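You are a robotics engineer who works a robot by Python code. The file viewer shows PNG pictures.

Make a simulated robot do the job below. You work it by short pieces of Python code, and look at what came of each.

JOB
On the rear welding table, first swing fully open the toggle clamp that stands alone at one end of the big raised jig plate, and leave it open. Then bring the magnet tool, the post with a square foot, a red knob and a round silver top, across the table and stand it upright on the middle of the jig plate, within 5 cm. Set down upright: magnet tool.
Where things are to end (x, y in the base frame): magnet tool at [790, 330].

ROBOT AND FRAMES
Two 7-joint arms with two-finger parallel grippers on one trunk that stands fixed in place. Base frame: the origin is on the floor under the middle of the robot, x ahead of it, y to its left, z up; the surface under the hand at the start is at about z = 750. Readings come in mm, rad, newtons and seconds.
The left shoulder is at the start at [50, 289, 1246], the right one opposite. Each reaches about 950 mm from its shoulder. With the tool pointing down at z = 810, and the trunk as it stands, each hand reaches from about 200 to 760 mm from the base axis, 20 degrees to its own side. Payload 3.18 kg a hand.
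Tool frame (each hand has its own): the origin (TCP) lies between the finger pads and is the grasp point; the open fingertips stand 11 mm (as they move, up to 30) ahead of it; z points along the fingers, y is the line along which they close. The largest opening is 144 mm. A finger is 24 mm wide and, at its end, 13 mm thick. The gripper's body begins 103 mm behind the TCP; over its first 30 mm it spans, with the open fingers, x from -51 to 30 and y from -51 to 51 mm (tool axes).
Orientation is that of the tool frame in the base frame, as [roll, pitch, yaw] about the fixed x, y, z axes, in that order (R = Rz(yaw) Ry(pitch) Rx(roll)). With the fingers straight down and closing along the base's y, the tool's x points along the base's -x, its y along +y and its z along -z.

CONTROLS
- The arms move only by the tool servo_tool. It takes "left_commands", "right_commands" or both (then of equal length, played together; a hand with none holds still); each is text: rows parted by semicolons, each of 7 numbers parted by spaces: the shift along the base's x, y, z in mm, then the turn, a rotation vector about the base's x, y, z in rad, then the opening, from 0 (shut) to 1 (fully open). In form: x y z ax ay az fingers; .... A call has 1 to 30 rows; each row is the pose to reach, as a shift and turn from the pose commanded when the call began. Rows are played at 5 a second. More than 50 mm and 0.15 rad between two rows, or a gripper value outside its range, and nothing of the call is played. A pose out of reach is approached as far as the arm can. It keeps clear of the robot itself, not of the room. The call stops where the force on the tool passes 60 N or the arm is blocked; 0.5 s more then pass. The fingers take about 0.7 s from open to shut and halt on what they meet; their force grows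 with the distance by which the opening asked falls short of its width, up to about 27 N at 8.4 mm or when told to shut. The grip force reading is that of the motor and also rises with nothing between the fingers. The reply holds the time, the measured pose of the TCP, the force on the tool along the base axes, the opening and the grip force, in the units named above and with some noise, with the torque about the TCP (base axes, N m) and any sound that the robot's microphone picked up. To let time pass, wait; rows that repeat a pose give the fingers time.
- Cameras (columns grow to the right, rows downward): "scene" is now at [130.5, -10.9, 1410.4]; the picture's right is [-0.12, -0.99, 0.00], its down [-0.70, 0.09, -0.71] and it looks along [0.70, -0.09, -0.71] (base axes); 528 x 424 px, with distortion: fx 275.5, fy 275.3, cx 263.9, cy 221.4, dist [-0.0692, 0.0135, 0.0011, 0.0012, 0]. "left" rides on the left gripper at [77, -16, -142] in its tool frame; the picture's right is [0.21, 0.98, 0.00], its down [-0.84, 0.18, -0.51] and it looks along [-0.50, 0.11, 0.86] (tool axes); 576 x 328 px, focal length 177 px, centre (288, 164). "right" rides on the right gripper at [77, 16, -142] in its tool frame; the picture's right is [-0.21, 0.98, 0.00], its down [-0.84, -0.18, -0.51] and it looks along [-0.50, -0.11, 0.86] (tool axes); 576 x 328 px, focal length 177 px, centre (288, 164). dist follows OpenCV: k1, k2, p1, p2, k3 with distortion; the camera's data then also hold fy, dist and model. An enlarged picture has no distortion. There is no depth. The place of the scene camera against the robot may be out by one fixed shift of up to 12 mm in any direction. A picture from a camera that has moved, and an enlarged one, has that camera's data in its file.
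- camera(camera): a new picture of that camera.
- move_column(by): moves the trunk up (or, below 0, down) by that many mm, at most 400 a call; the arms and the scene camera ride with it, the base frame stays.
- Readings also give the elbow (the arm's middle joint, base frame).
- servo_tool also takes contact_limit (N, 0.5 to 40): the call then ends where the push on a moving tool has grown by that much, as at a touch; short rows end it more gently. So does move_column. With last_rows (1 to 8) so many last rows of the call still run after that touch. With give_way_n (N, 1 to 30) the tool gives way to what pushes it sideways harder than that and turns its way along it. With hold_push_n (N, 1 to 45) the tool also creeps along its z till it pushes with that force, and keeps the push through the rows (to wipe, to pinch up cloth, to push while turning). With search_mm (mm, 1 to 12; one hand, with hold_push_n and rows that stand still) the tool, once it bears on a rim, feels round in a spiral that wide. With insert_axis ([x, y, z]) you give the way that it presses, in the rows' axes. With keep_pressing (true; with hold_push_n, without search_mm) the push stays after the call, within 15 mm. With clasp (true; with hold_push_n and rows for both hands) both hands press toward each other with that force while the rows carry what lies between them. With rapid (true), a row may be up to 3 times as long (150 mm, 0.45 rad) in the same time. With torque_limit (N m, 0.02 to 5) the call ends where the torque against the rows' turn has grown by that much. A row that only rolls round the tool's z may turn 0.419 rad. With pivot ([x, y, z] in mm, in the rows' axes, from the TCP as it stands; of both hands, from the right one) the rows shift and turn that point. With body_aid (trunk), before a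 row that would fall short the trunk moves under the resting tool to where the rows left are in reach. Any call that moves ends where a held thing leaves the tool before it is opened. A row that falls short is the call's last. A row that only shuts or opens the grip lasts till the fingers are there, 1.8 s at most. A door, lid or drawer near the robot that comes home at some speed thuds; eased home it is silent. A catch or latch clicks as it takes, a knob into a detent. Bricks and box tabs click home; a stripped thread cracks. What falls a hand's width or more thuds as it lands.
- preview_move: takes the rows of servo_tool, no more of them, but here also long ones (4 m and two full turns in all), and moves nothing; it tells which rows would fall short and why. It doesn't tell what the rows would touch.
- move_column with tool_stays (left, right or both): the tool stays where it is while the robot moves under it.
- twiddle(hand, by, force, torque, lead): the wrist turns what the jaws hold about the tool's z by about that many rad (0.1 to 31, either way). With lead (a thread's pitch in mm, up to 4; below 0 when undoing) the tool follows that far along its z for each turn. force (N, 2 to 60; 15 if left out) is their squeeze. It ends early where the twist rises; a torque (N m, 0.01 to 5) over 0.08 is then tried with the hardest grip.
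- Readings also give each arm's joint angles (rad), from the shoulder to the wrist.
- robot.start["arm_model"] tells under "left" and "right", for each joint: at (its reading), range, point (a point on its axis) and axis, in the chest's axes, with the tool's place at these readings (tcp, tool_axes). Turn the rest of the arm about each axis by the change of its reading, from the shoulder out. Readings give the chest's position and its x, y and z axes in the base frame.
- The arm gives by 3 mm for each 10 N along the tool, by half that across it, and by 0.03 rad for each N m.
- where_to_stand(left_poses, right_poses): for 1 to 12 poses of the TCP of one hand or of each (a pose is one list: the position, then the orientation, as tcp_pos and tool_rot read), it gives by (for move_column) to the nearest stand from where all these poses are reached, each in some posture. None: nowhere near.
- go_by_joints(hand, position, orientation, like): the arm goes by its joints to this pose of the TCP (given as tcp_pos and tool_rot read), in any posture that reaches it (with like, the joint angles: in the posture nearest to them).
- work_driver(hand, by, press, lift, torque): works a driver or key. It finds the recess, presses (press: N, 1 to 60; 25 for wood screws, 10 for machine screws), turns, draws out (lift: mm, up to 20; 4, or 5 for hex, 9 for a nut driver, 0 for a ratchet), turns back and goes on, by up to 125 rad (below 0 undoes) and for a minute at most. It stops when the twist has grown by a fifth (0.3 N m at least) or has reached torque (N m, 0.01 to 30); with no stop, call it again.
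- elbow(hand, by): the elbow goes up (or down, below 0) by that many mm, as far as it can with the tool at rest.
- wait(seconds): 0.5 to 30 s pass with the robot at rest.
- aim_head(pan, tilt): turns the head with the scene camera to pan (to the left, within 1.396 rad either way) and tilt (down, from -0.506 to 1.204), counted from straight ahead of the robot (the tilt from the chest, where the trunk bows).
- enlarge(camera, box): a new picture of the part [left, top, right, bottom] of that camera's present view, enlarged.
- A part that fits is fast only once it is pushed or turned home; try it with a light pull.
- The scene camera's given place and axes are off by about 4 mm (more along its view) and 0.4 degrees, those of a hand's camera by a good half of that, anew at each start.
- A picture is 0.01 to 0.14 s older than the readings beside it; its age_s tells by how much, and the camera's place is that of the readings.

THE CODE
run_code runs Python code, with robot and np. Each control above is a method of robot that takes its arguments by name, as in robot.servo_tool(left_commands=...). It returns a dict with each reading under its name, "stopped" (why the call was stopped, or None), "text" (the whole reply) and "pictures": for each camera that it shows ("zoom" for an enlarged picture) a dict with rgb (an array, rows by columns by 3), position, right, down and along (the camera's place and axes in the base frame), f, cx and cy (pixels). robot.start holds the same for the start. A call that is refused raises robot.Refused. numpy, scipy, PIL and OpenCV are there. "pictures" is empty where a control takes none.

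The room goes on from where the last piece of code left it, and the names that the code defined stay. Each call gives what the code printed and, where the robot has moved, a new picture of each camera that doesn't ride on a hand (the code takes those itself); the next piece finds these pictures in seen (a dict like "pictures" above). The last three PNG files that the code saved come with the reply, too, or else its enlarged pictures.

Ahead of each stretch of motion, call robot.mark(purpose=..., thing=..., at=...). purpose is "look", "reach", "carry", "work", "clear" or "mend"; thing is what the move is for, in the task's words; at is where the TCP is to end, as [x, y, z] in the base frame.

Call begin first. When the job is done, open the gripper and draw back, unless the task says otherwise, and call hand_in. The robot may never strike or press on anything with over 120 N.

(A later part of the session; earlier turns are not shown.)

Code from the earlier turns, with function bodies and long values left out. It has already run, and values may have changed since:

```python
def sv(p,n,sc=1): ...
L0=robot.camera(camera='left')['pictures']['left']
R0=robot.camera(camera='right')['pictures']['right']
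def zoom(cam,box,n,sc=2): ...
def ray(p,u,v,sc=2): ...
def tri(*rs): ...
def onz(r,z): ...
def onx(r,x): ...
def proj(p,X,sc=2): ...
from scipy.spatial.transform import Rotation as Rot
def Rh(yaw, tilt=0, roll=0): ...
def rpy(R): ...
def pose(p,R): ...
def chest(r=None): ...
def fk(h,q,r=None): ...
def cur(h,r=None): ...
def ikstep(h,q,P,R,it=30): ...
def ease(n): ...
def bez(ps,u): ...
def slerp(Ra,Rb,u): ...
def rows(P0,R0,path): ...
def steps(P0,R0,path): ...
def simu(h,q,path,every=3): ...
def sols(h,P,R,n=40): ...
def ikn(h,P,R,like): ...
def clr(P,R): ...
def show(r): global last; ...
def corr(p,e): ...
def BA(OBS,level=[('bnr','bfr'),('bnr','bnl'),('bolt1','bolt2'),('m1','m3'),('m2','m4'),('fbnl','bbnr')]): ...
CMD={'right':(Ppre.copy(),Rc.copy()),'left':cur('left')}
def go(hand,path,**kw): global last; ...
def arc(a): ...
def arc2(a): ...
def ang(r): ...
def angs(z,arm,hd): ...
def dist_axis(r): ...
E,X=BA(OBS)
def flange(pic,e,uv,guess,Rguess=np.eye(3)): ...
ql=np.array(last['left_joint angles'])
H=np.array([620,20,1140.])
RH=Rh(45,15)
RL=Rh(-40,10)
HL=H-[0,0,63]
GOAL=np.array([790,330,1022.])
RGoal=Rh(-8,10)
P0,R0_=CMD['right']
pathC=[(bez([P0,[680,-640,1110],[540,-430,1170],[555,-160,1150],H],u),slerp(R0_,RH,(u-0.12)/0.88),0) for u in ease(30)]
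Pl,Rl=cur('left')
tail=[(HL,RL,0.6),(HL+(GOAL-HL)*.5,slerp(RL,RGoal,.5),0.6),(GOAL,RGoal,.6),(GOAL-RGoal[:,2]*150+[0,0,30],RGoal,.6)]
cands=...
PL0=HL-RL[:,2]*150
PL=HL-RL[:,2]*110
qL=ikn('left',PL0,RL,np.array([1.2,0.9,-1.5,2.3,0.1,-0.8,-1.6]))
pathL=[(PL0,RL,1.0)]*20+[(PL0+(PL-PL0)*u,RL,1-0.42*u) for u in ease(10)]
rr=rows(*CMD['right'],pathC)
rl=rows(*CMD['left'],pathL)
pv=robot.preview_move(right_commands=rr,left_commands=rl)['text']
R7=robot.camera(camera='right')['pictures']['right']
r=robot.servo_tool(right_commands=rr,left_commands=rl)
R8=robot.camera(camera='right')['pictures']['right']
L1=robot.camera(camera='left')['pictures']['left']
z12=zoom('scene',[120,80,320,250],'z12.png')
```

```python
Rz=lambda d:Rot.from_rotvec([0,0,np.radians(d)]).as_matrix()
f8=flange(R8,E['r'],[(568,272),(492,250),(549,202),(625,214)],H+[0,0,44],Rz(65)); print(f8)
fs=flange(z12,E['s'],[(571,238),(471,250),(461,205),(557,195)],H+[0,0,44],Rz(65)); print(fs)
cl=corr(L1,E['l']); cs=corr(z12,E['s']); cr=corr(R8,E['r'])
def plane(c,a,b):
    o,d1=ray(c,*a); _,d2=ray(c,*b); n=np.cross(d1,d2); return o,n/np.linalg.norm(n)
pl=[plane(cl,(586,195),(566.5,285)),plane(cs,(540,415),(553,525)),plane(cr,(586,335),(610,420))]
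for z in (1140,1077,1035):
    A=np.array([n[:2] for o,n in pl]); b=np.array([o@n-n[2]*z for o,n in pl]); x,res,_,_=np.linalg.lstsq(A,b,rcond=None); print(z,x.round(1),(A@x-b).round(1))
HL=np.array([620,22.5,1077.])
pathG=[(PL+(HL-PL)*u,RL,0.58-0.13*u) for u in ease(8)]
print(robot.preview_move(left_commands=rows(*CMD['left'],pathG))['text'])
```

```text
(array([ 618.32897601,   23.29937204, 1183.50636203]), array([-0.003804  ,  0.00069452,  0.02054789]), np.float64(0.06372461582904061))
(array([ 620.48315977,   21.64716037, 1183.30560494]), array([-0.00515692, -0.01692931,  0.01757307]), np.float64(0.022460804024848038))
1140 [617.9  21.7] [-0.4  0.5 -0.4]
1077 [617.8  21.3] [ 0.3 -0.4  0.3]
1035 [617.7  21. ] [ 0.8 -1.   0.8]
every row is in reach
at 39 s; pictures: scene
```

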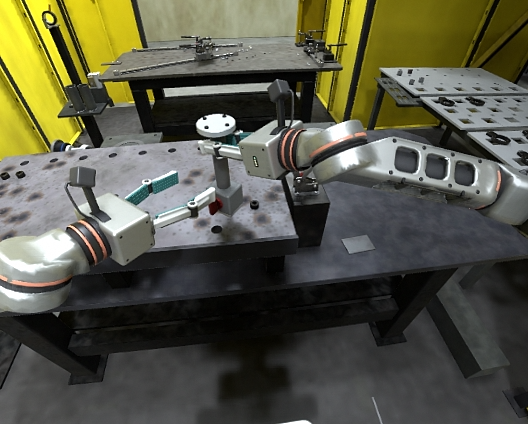

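```python
HL=np.array([618.3,21.5,1080.])
pathG=[(PL+(HL-PL)*u,RL,0.58-0.13*u) for u in ease(8)]+[(HL,RL,0)]
robot.mark(purpose='reach',thing='magnet tool',at=[float(a) for a in HL])
r=go('left',pathG)
print({k:r[k] for k in r if k.startswith('right_') and 'joint' not in k})
L2=robot.camera(camera='left')['pictures']['left']; sv(L2,'l2.png',2)
z13=zoom('scene',[150,100,290,230],'z13.png')
```

```text
steps (np.float64(20.65348605071628), 0.0)
clock: 41.8
left_tcp_pos: [618.9, 21.0, 1080.2]
left_tool_rot: [3.118, -1.393, -0.676]
left_force: [0.5, -0.2, 0.5]
left_ft_torque: [0.03, 0.03, 0.1]
left_opening: 28.9
left_grasp_force: 26.9
left_joint angles: [1.201, 0.71, -1.497, 2.072, 0.14, -0.777, -1.567]
left_elbow: [327.8, 500.3, 1140.8]
left joints allow a turn about the tool's z of: [2.793, -4.363]
stopped: None
{'right_tcp_pos': [618.4, 21.3, 1141.1], 'right_tool_rot': [3.107, -1.298, 0.824], 'right_force': [0.1, 1.6, -21.5], 'right_ft_torque': [-0.01, -0.02, -0.14], 'right_opening': 28.6, 'right_grasp_force': 26.7, 'right_elbow': [354.7, -468.8, 1154.3]}
z13.png (425, 528, 3) 876.9 408.3 397.4
at 42 s; pictures: scene, l2.png, z13.png
```

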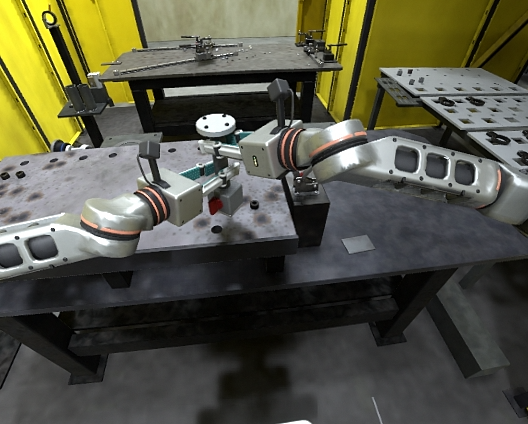

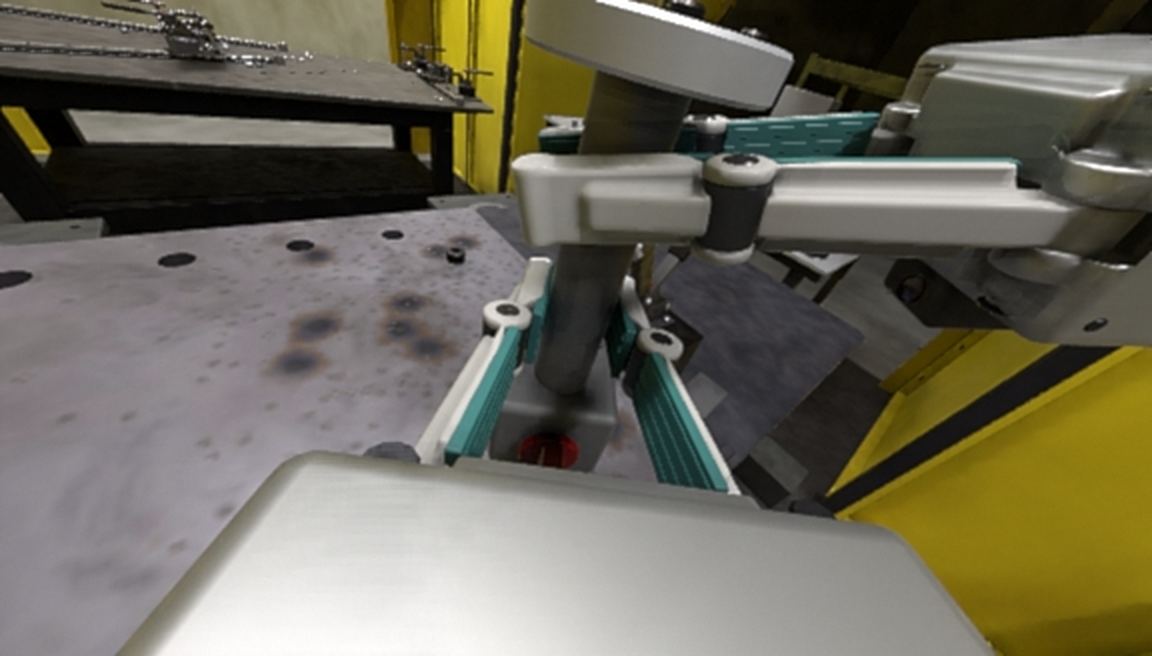

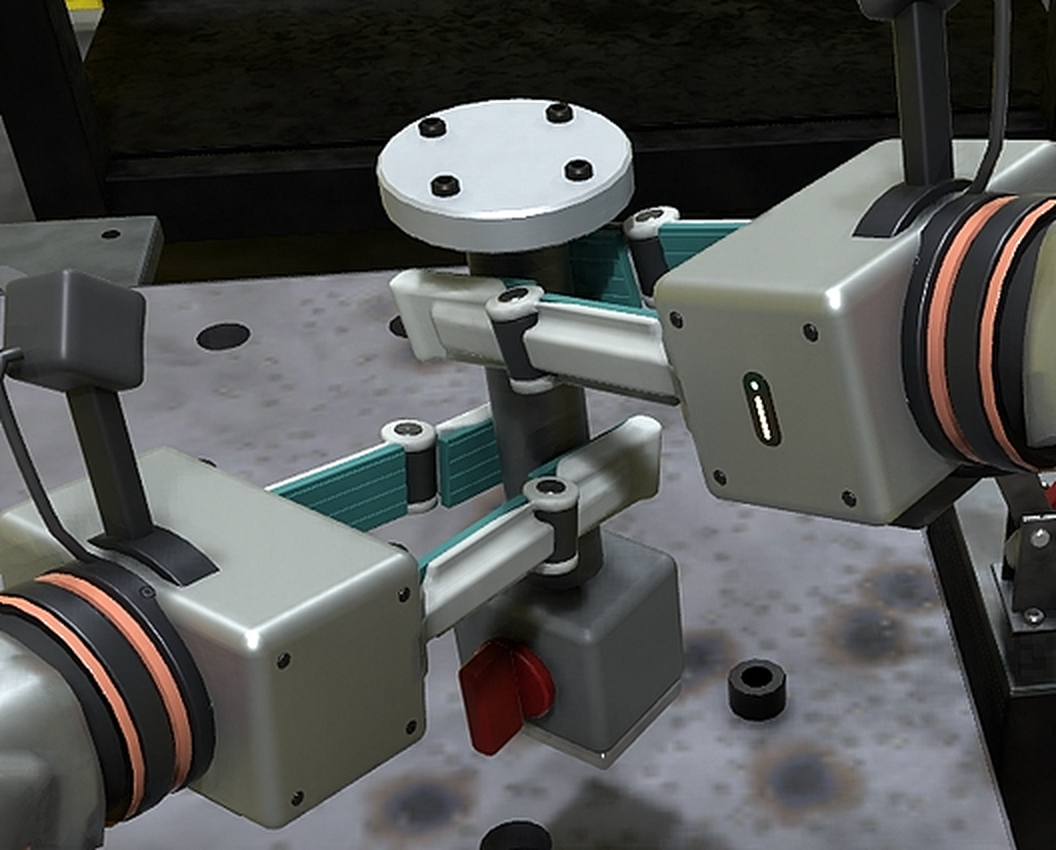

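```python
Pb=H-RH[:,2]*125+np.array([10,-15,0])
robot.mark(purpose='clear',thing='magnet tool',at=[float(a) for a in Pb])
path=[(H,RH,0.55)]+[(bez([H,H-RH[:,2]*80,Pb],u),RH,0.55) for u in ease(6)]
r=go('right',path)
print({k:r[k] for k in r if k.startswith('left_') and 'joint' not in k})
L3=robot.camera(camera='left')['pictures']['left']; sv(L3,'l3.png',2)
z14=zoom('scene',[150,100,290,230],'z14.png')
```

```text
steps (np.float64(34.14754082758804), 0.0)
clock: 44.8
right_tcp_pos: [543.2, -77.9, 1173.0]
right_tool_rot: [3.104, -1.304, 0.829]
right_force: [0.2, -0.3, 1.3]
right_ft_torque: [-0.01, 0.01, -0.01]
right_opening: 78.9
right_grasp_force: 0.0
right_joint angles: [1.281, 0.96, -1.265, 2.367, 0.782, -0.841, -1.962]
right_elbow: [275.9, -570.3, 1187.3]
right joints allow a turn about the tool's z of: [5.76, -2.443]
stopped: None
{'left_tcp_pos': [618.2, 20.3, 1075.9], 'left_tool_rot': [3.115, -1.392, -0.671], 'left_force': [-1.4, -0.3, -15.3], 'left_ft_torque': [-0.01, -0.03, 0.04], 'left_opening': 28.9, 'left_grasp_force': 26.8, 'left_elbow': [328.0, 503.7, 1139.1]}
z14.png (425, 528, 3) 876.9 408.3 397.4
at 45 s; pictures: scene, l3.png, z14.png
```

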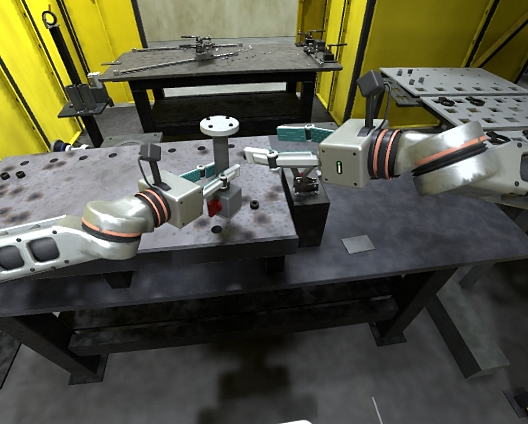

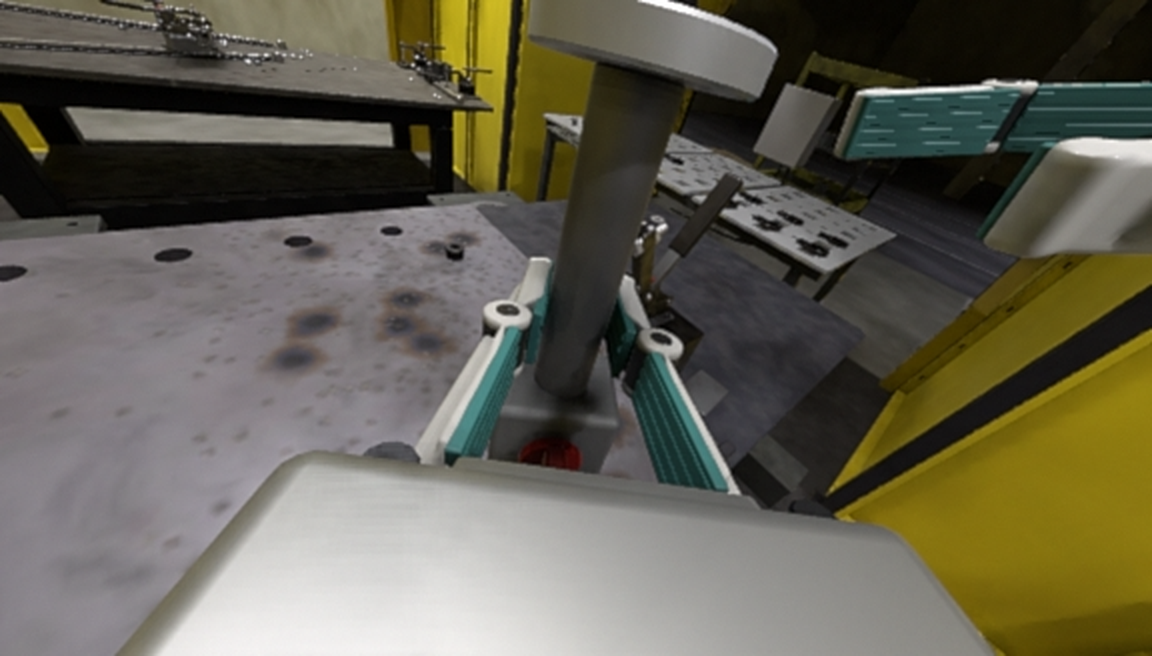

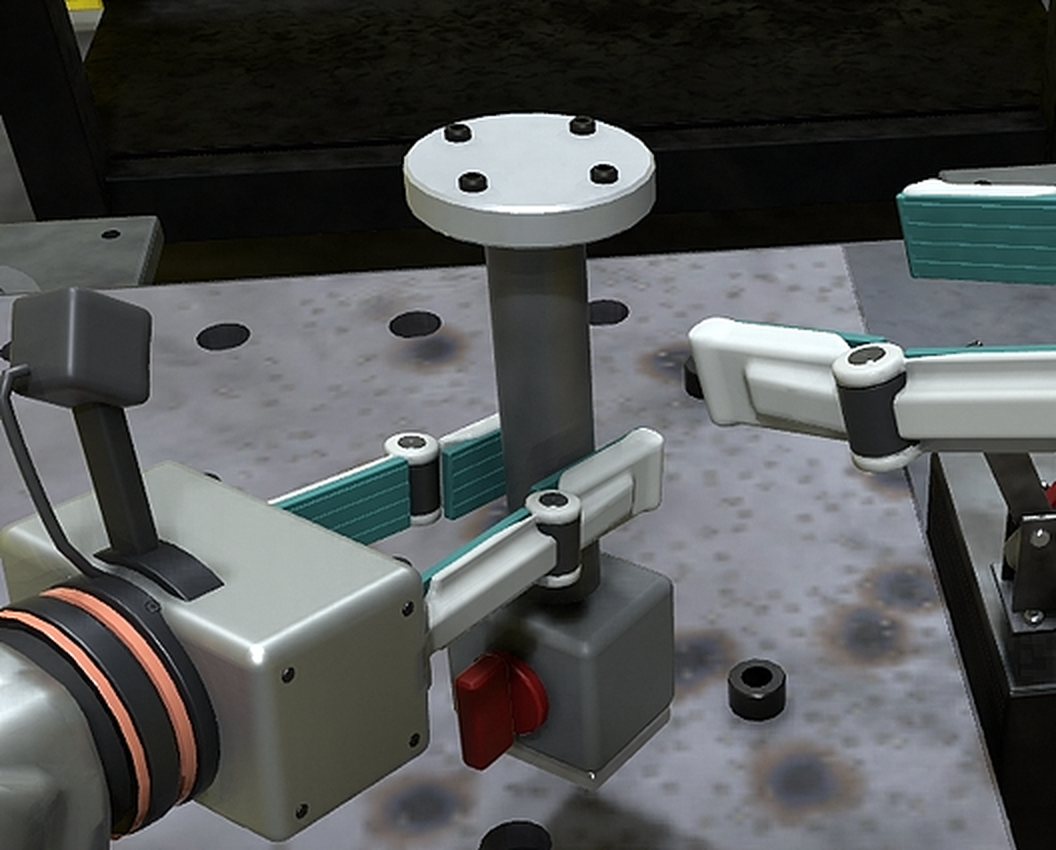

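```python
z15=zoom('scene',[150,100,290,230],'z15.png')
R9=robot.camera(camera='right')['pictures']['right']; sv(R9,'r9.png',2)
zr9=zoom('right',[230,50,370,190],'zr9.png')
print(flange(z13,E['s'],[(578,169),(444,185),(432,126),(559,112)],H+[0,0,44],Rz(65)))
print(flange(z14,E['s'],[(604,173),(472,181),(457,131),(582,124)],H+[0,0,44],Rz(65)))
```

```text
z15.png (425, 528, 3) 876.9 408.3 397.4
zr9.png (328, 576, 3) 413.8 259.9 267.1
(array([ 617.12147276,   21.75784069, 1185.66136912]), array([-0.00983979, -0.01322344,  0.01494523]), np.float64(0.011725515771844587))
(array([ 623.58093978,   14.99727579, 1181.06688718]), array([0.05026401, 0.05348055, 0.03624424]), np.float64(0.02992348686640043))
at 45 s; pictures: z15.png, r9.png, zr9.png
```

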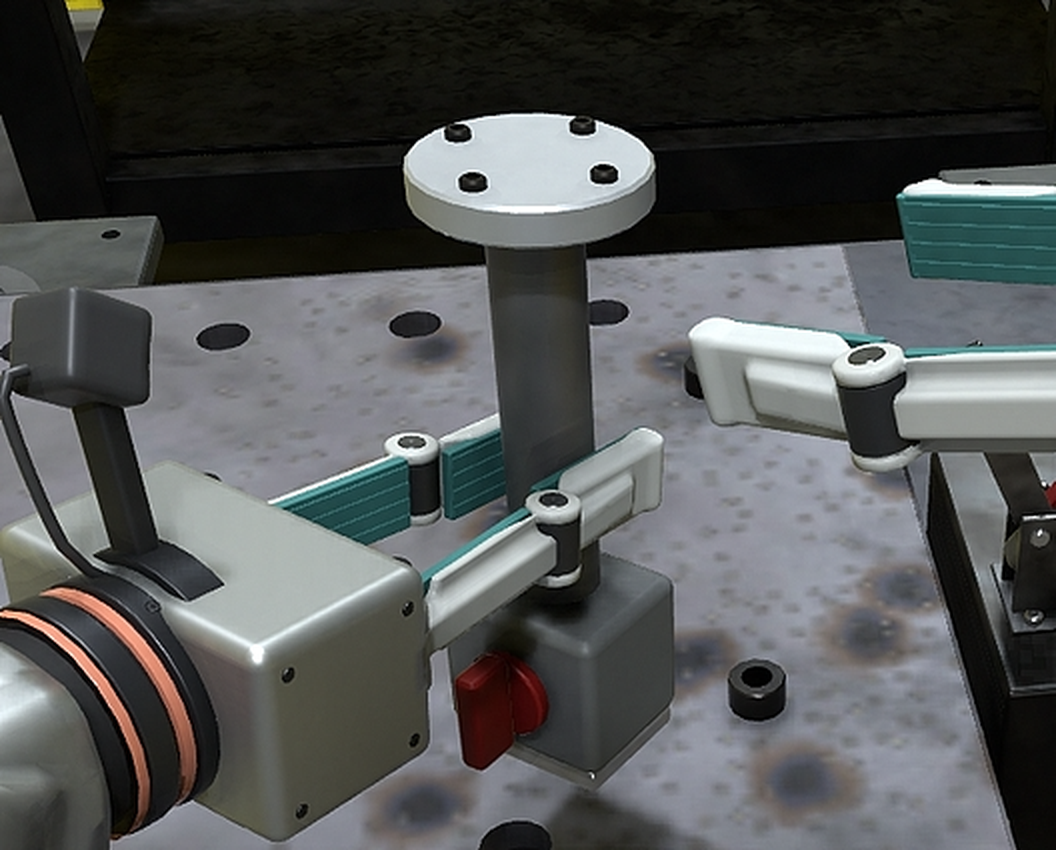

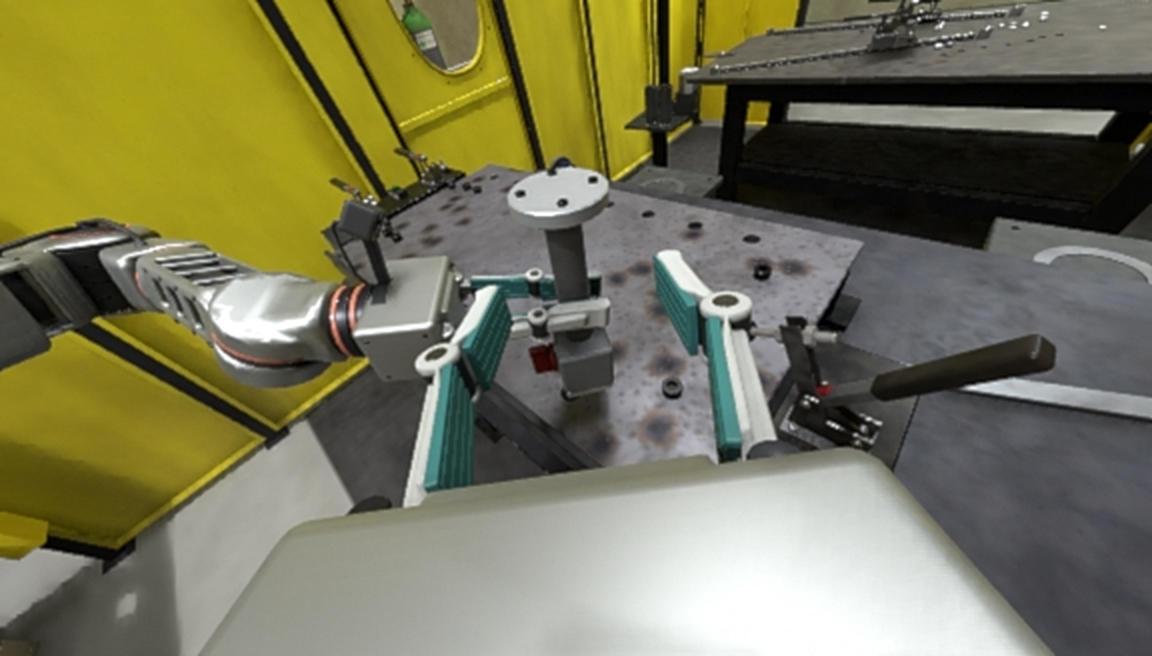

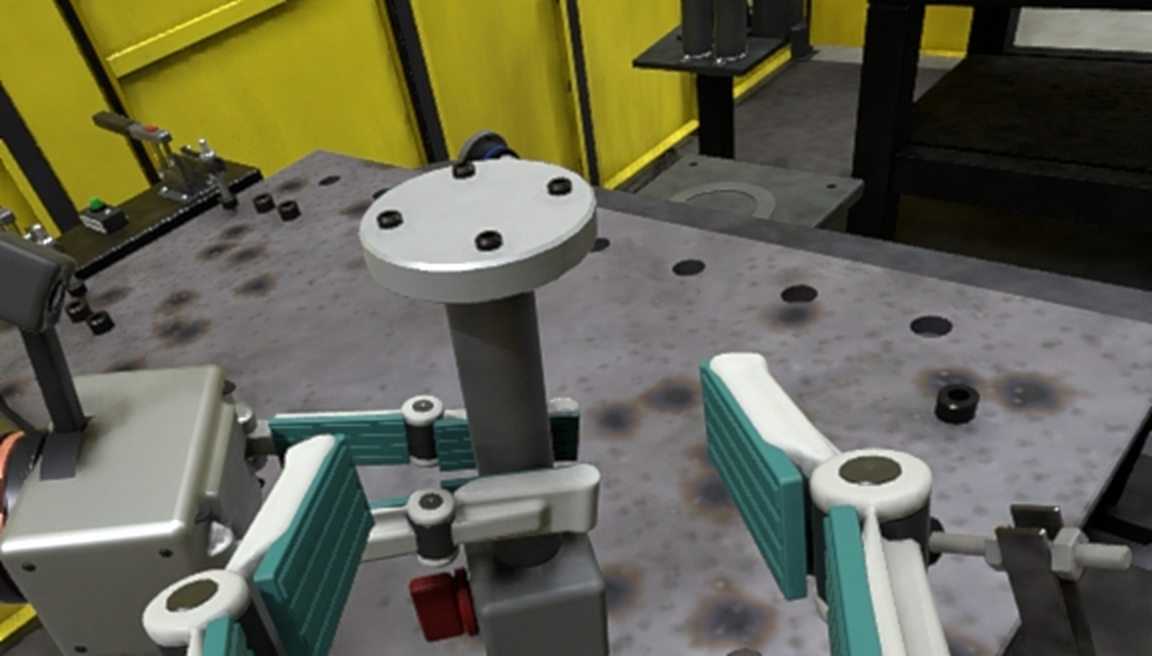

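```python
print(flange(zr9,E['r'],[(488,240),(389,218),(463,169),(559,186)],H+[0,0,44],Rz(65)))
print('hole',tri(ray(corr(L0,E['l']),576,323),ray(corr(R0,E['r']),977,157),ray(corr(L1,E['l']),528,408),ray(corr(z12,E['s']),523,748)))
HOV=np.array([790,330,1050.]); RP=Rh(-12,5.5)
path=[(bez([HL,[690,150,1085],[790,330,1080],HOV],u),slerp(RL,RP,u),0) for u in ease(20)]
pv=robot.preview_move(left_commands=rows(*CMD['left'],path))['text']; print(pv)
if 'every row' in pv:
    robot.mark(purpose='carry',thing='magnet tool',at=[790,330,1028])
    r=go('left',path)
L4=robot.camera(camera='left')['pictures']['left']; sv(L4,'l4.png',2)
z16=zoom('scene',[50,100,190,230],'z16.png')
R10=robot.camera(camera='right')['pictures']['right']; sv(R10,'r10.png',2)
```

```text
(array([ 623.87723336,   16.42920104, 1180.31768745]), array([0.05454635, 0.06164982, 0.03504415]), np.float64(0.03446599285576065))
hole (array([600.1,  48.4, 922.2]), [0.5, 0.8, 2.3, 1.9])
every row is in reach
steps (np.float64(35.250085768611164), 0.03934410136401227)
clock: 49.1
left_tcp_pos: [790.6, 330.5, 1045.3]
left_tool_rot: [-3.107, -1.47, -0.249]
left_force: [0.1, 0.5, -14.9]
left_ft_torque: [0.01, 0.0, 0.04]
left_opening: 28.9
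left_grasp_force: 26.8
left_joint angles: [0.988, 0.916, -1.215, 1.604, -0.222, -0.496, -1.407]
left_elbow: [260.0, 559.3, 1117.1]
left joints allow a turn about the tool's z of: [2.793, -4.712]
stopped: None
z16.png (425, 528, 3) 851.6 728.7 397.7
at 49 s; pictures: scene, l4.png, z16.png, r10.png
```

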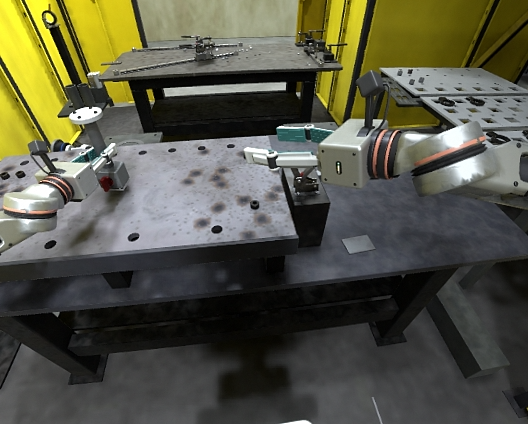

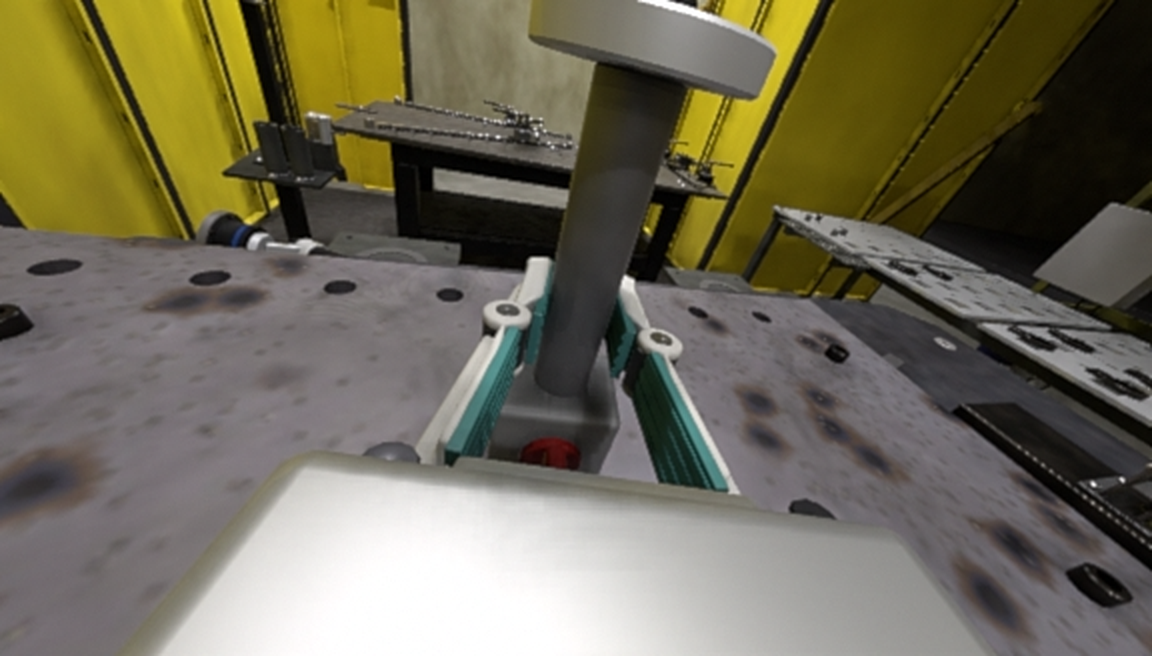

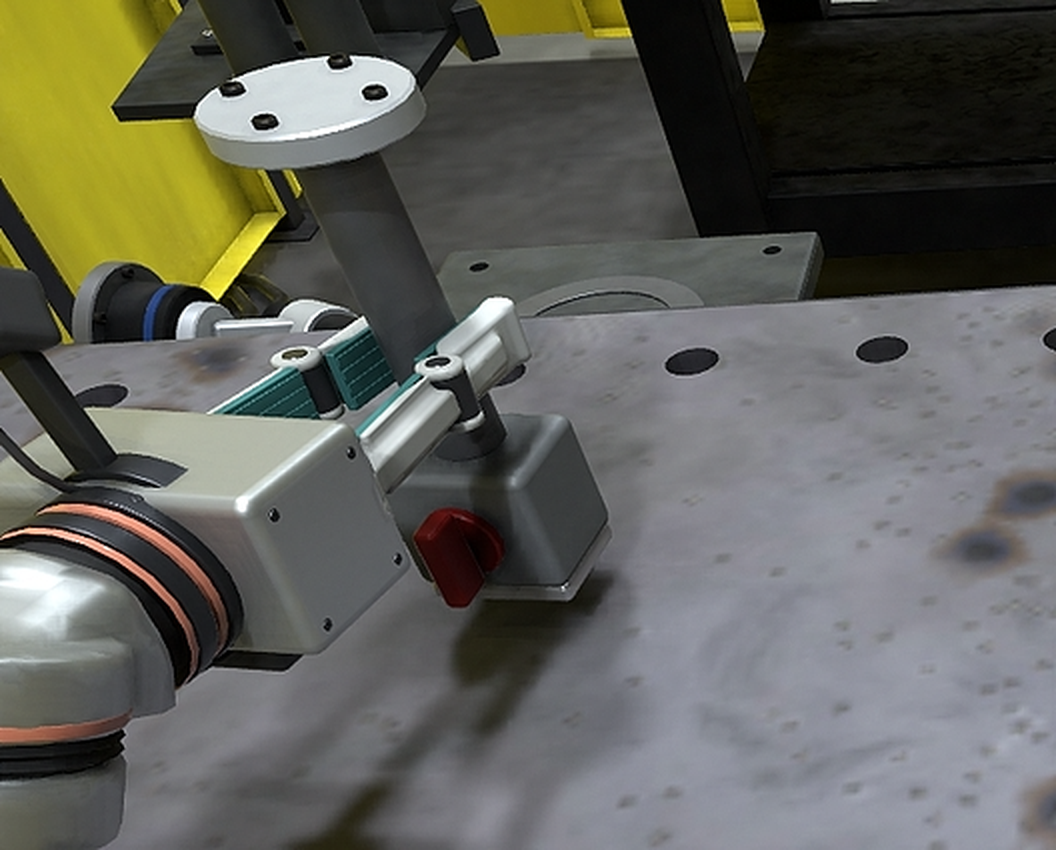

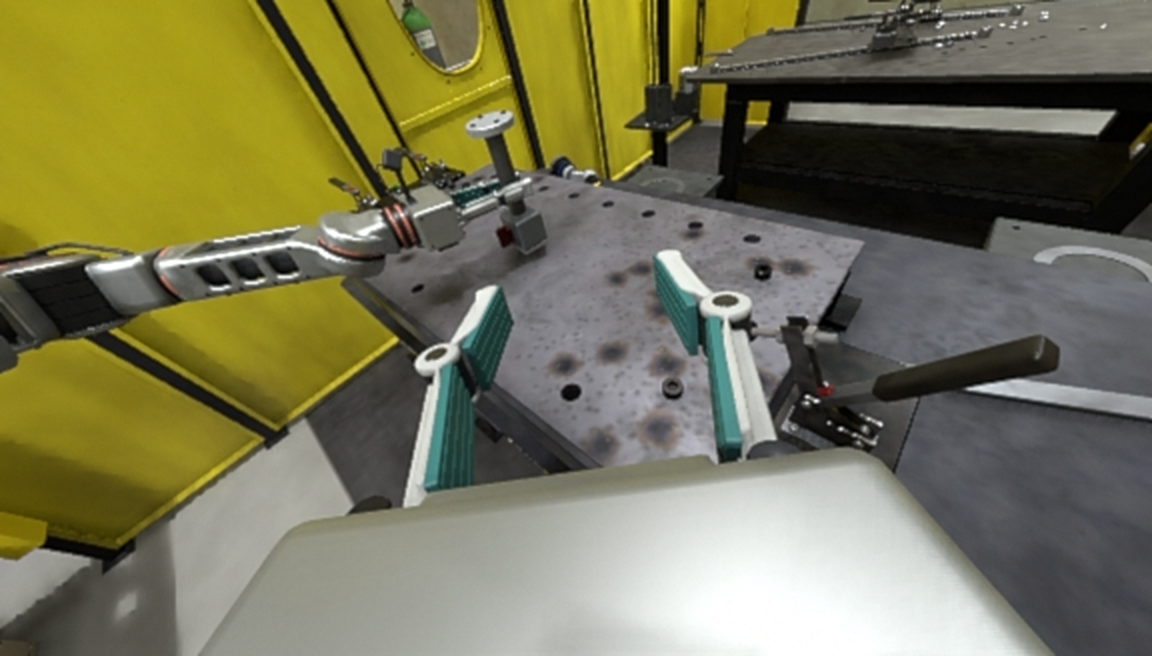

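```python
f=flange(z16,E['s'],[(374,92),(264,121),(231,88),(339,60)],HOV+[0,0,100],Rz(93)); print(f)
if np.linalg.norm(f[1][:2])<0.04:
    robot.mark(purpose='carry',thing='magnet tool',at=[790,330,1028])
    r=go('left',[(HOV-[0,0,d],RP,0) for d in (5,10,14,17,19.5,22,24,26,28,30)],contact_limit=12)
z17=zoom('scene',[50,100,190,230],'z17.png')
```

```text
(array([ 788.74716051,  328.30214252, 1152.02078552]), array([ 0.00717272, -0.00813691,  0.02929451]), np.float64(0.009844587320904454))
steps (np.float64(5.0), 3.4419462165536287e-17)
clock: 51.4
left_tcp_pos: [789.6, 329.8, 1028.1]
left_tool_rot: [-3.137, -1.477, -0.212]
left_force: [0.6, 1.9, 6.3]
left_ft_torque: [-0.04, 0.25, 0.03]
left_opening: 28.9
left_grasp_force: 27.1
left_joint angles: [0.929, 0.888, -1.173, 1.569, -0.305, -0.478, -1.368]
left_elbow: [258.0, 552.9, 1104.5]
left joints allow a turn about the tool's z of: [2.793, -4.887]
stopped: None
z17.png (425, 528, 3) 851.6 728.7 397.7
at 51 s; pictures: scene, z17.png
```

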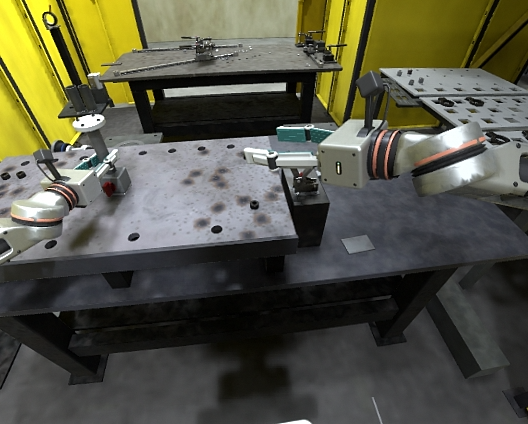

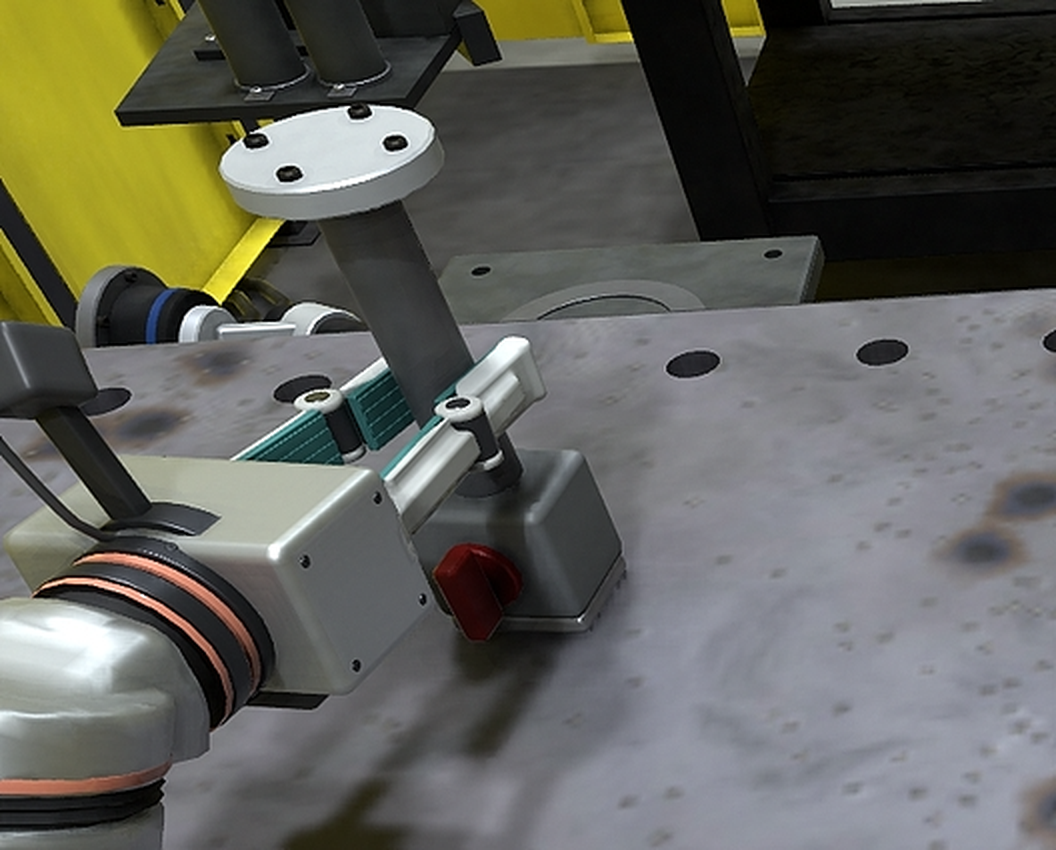

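```python
Pa=np.array([790,330,1025.]); Pb=Pa-RP[:,2]*165+np.array([0,0,45])
robot.mark(purpose='clear',thing='magnet tool',at=[float(a) for a in Pb])
path=[(Pa,RP,0),(Pa,RP,0.62)]+[(bez([Pa,Pa-RP[:,2]*110,Pb],u),RP,0.62) for u in ease(8)]
r=go('left',path)
z18=zoom('scene',[50,100,190,230],'z18.png')
z19=zoom('scene',[240,110,400,260],'z19.png')
zr10=zoom('right',[370,130,550,250],'zr10.png')
```

```text
steps (np.float64(35.17172295340006), 0.0)
clock: 55.2
left_tcp_pos: [629.1, 364.9, 1086.4]
left_tool_rot: [-3.134, -1.477, -0.219]
left_force: [0.2, 0.5, -0.1]
left_ft_torque: [-0.01, 0.0, -0.01]
left_opening: 88.7
left_grasp_force: 0.0
left_joint angles: [0.747, 1.337, -1.082, 2.171, -0.213, -0.703, -1.244]
left_elbow: [136.8, 634.7, 1174.7]
left joints allow a turn about the tool's z of: [1.92, -6.283]
stopped: None
z18.png (425, 528, 3) 851.6 728.7 397.7
z19.png (425, 528, 3) 760.8 104.5 316.6
zr10.png (328, 576, 3) 482.8 -182.1 92.9
at 55 s; pictures: scene, z18.png, z19.png, zr10.png
```

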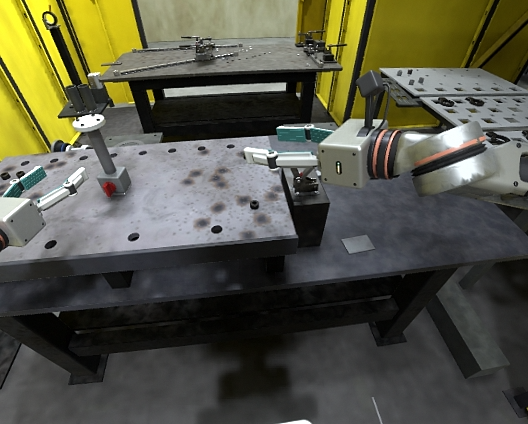

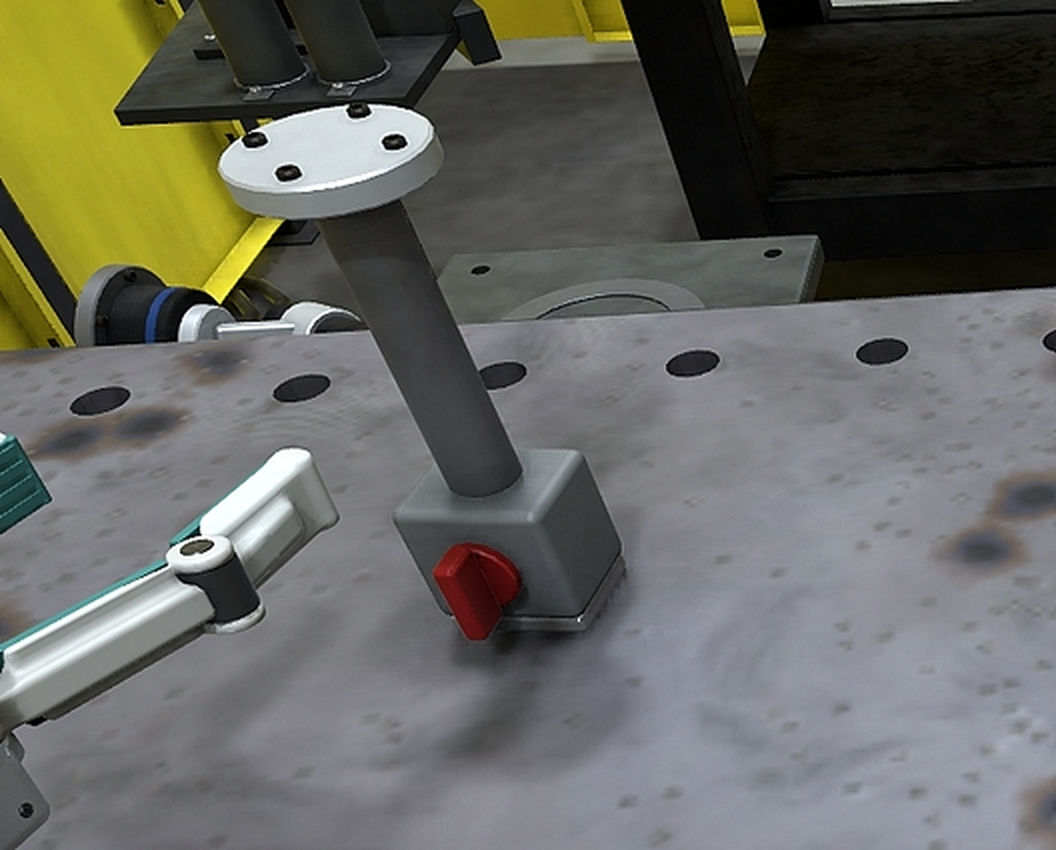

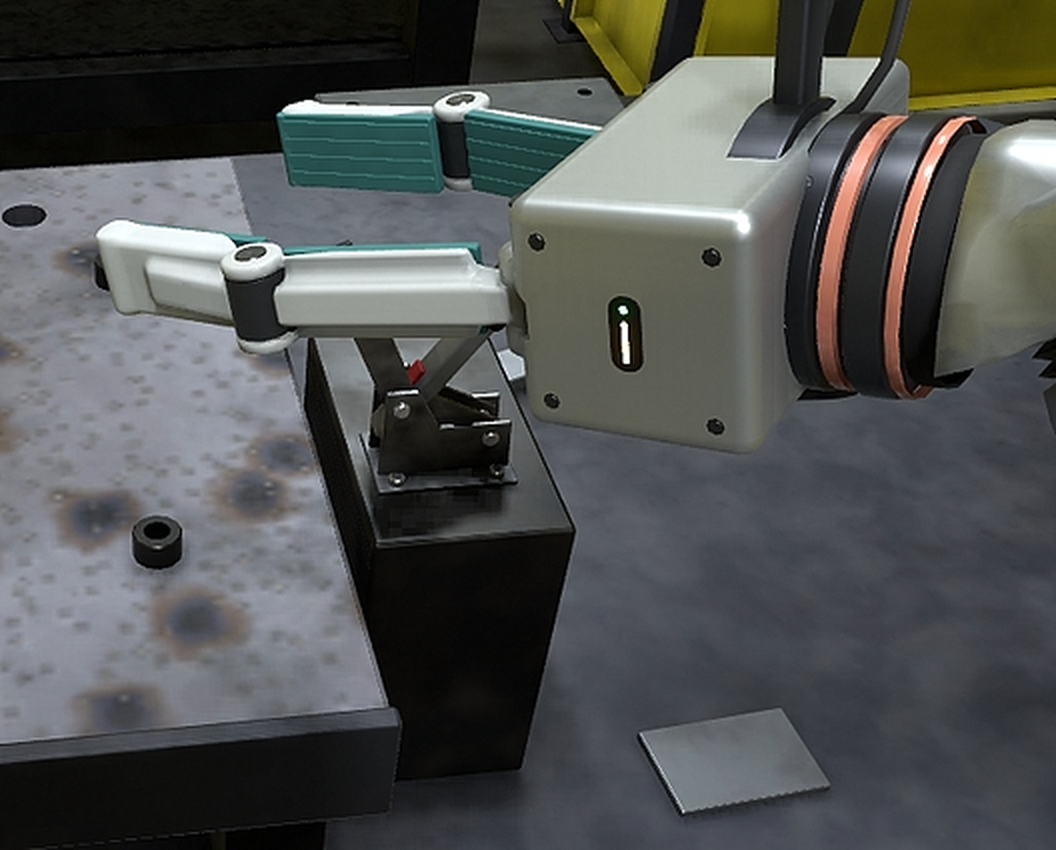

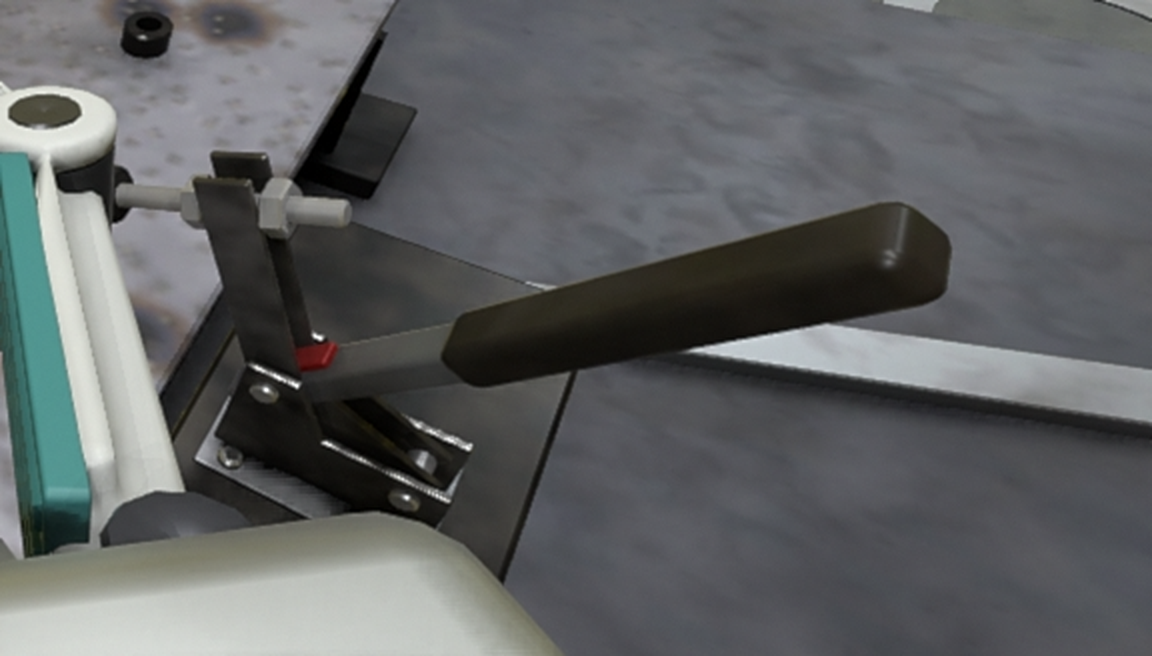

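```python
print('magnet top',flange(z18,E['s'],[(394,141),(288,172),(254,138),(358,110)],[790,330,1132],Rz(93)))
c=corr(zr10,E['r']); a,b=onx(ray(c,120,194),709.5),onx(ray(c,348,212),709.5); print('spindle',a,b,np.degrees(np.arctan2(a[1]-b[1],b[2]-a[2])))
```

```text
magnet top (array([ 791.37689798,  330.73844764, 1133.62821397]), array([ 0.00699946, -0.00753806,  0.04262451]), np.float64(0.026230225460455576))
spindle [ 709.5 -107.  1022.9] [ 709.5 -166.  1049.6] 65.65123300851639
at 55 s; pictures: none, as the robot has not moved
```

Request:
hand_in()

```text
Handed in.
```

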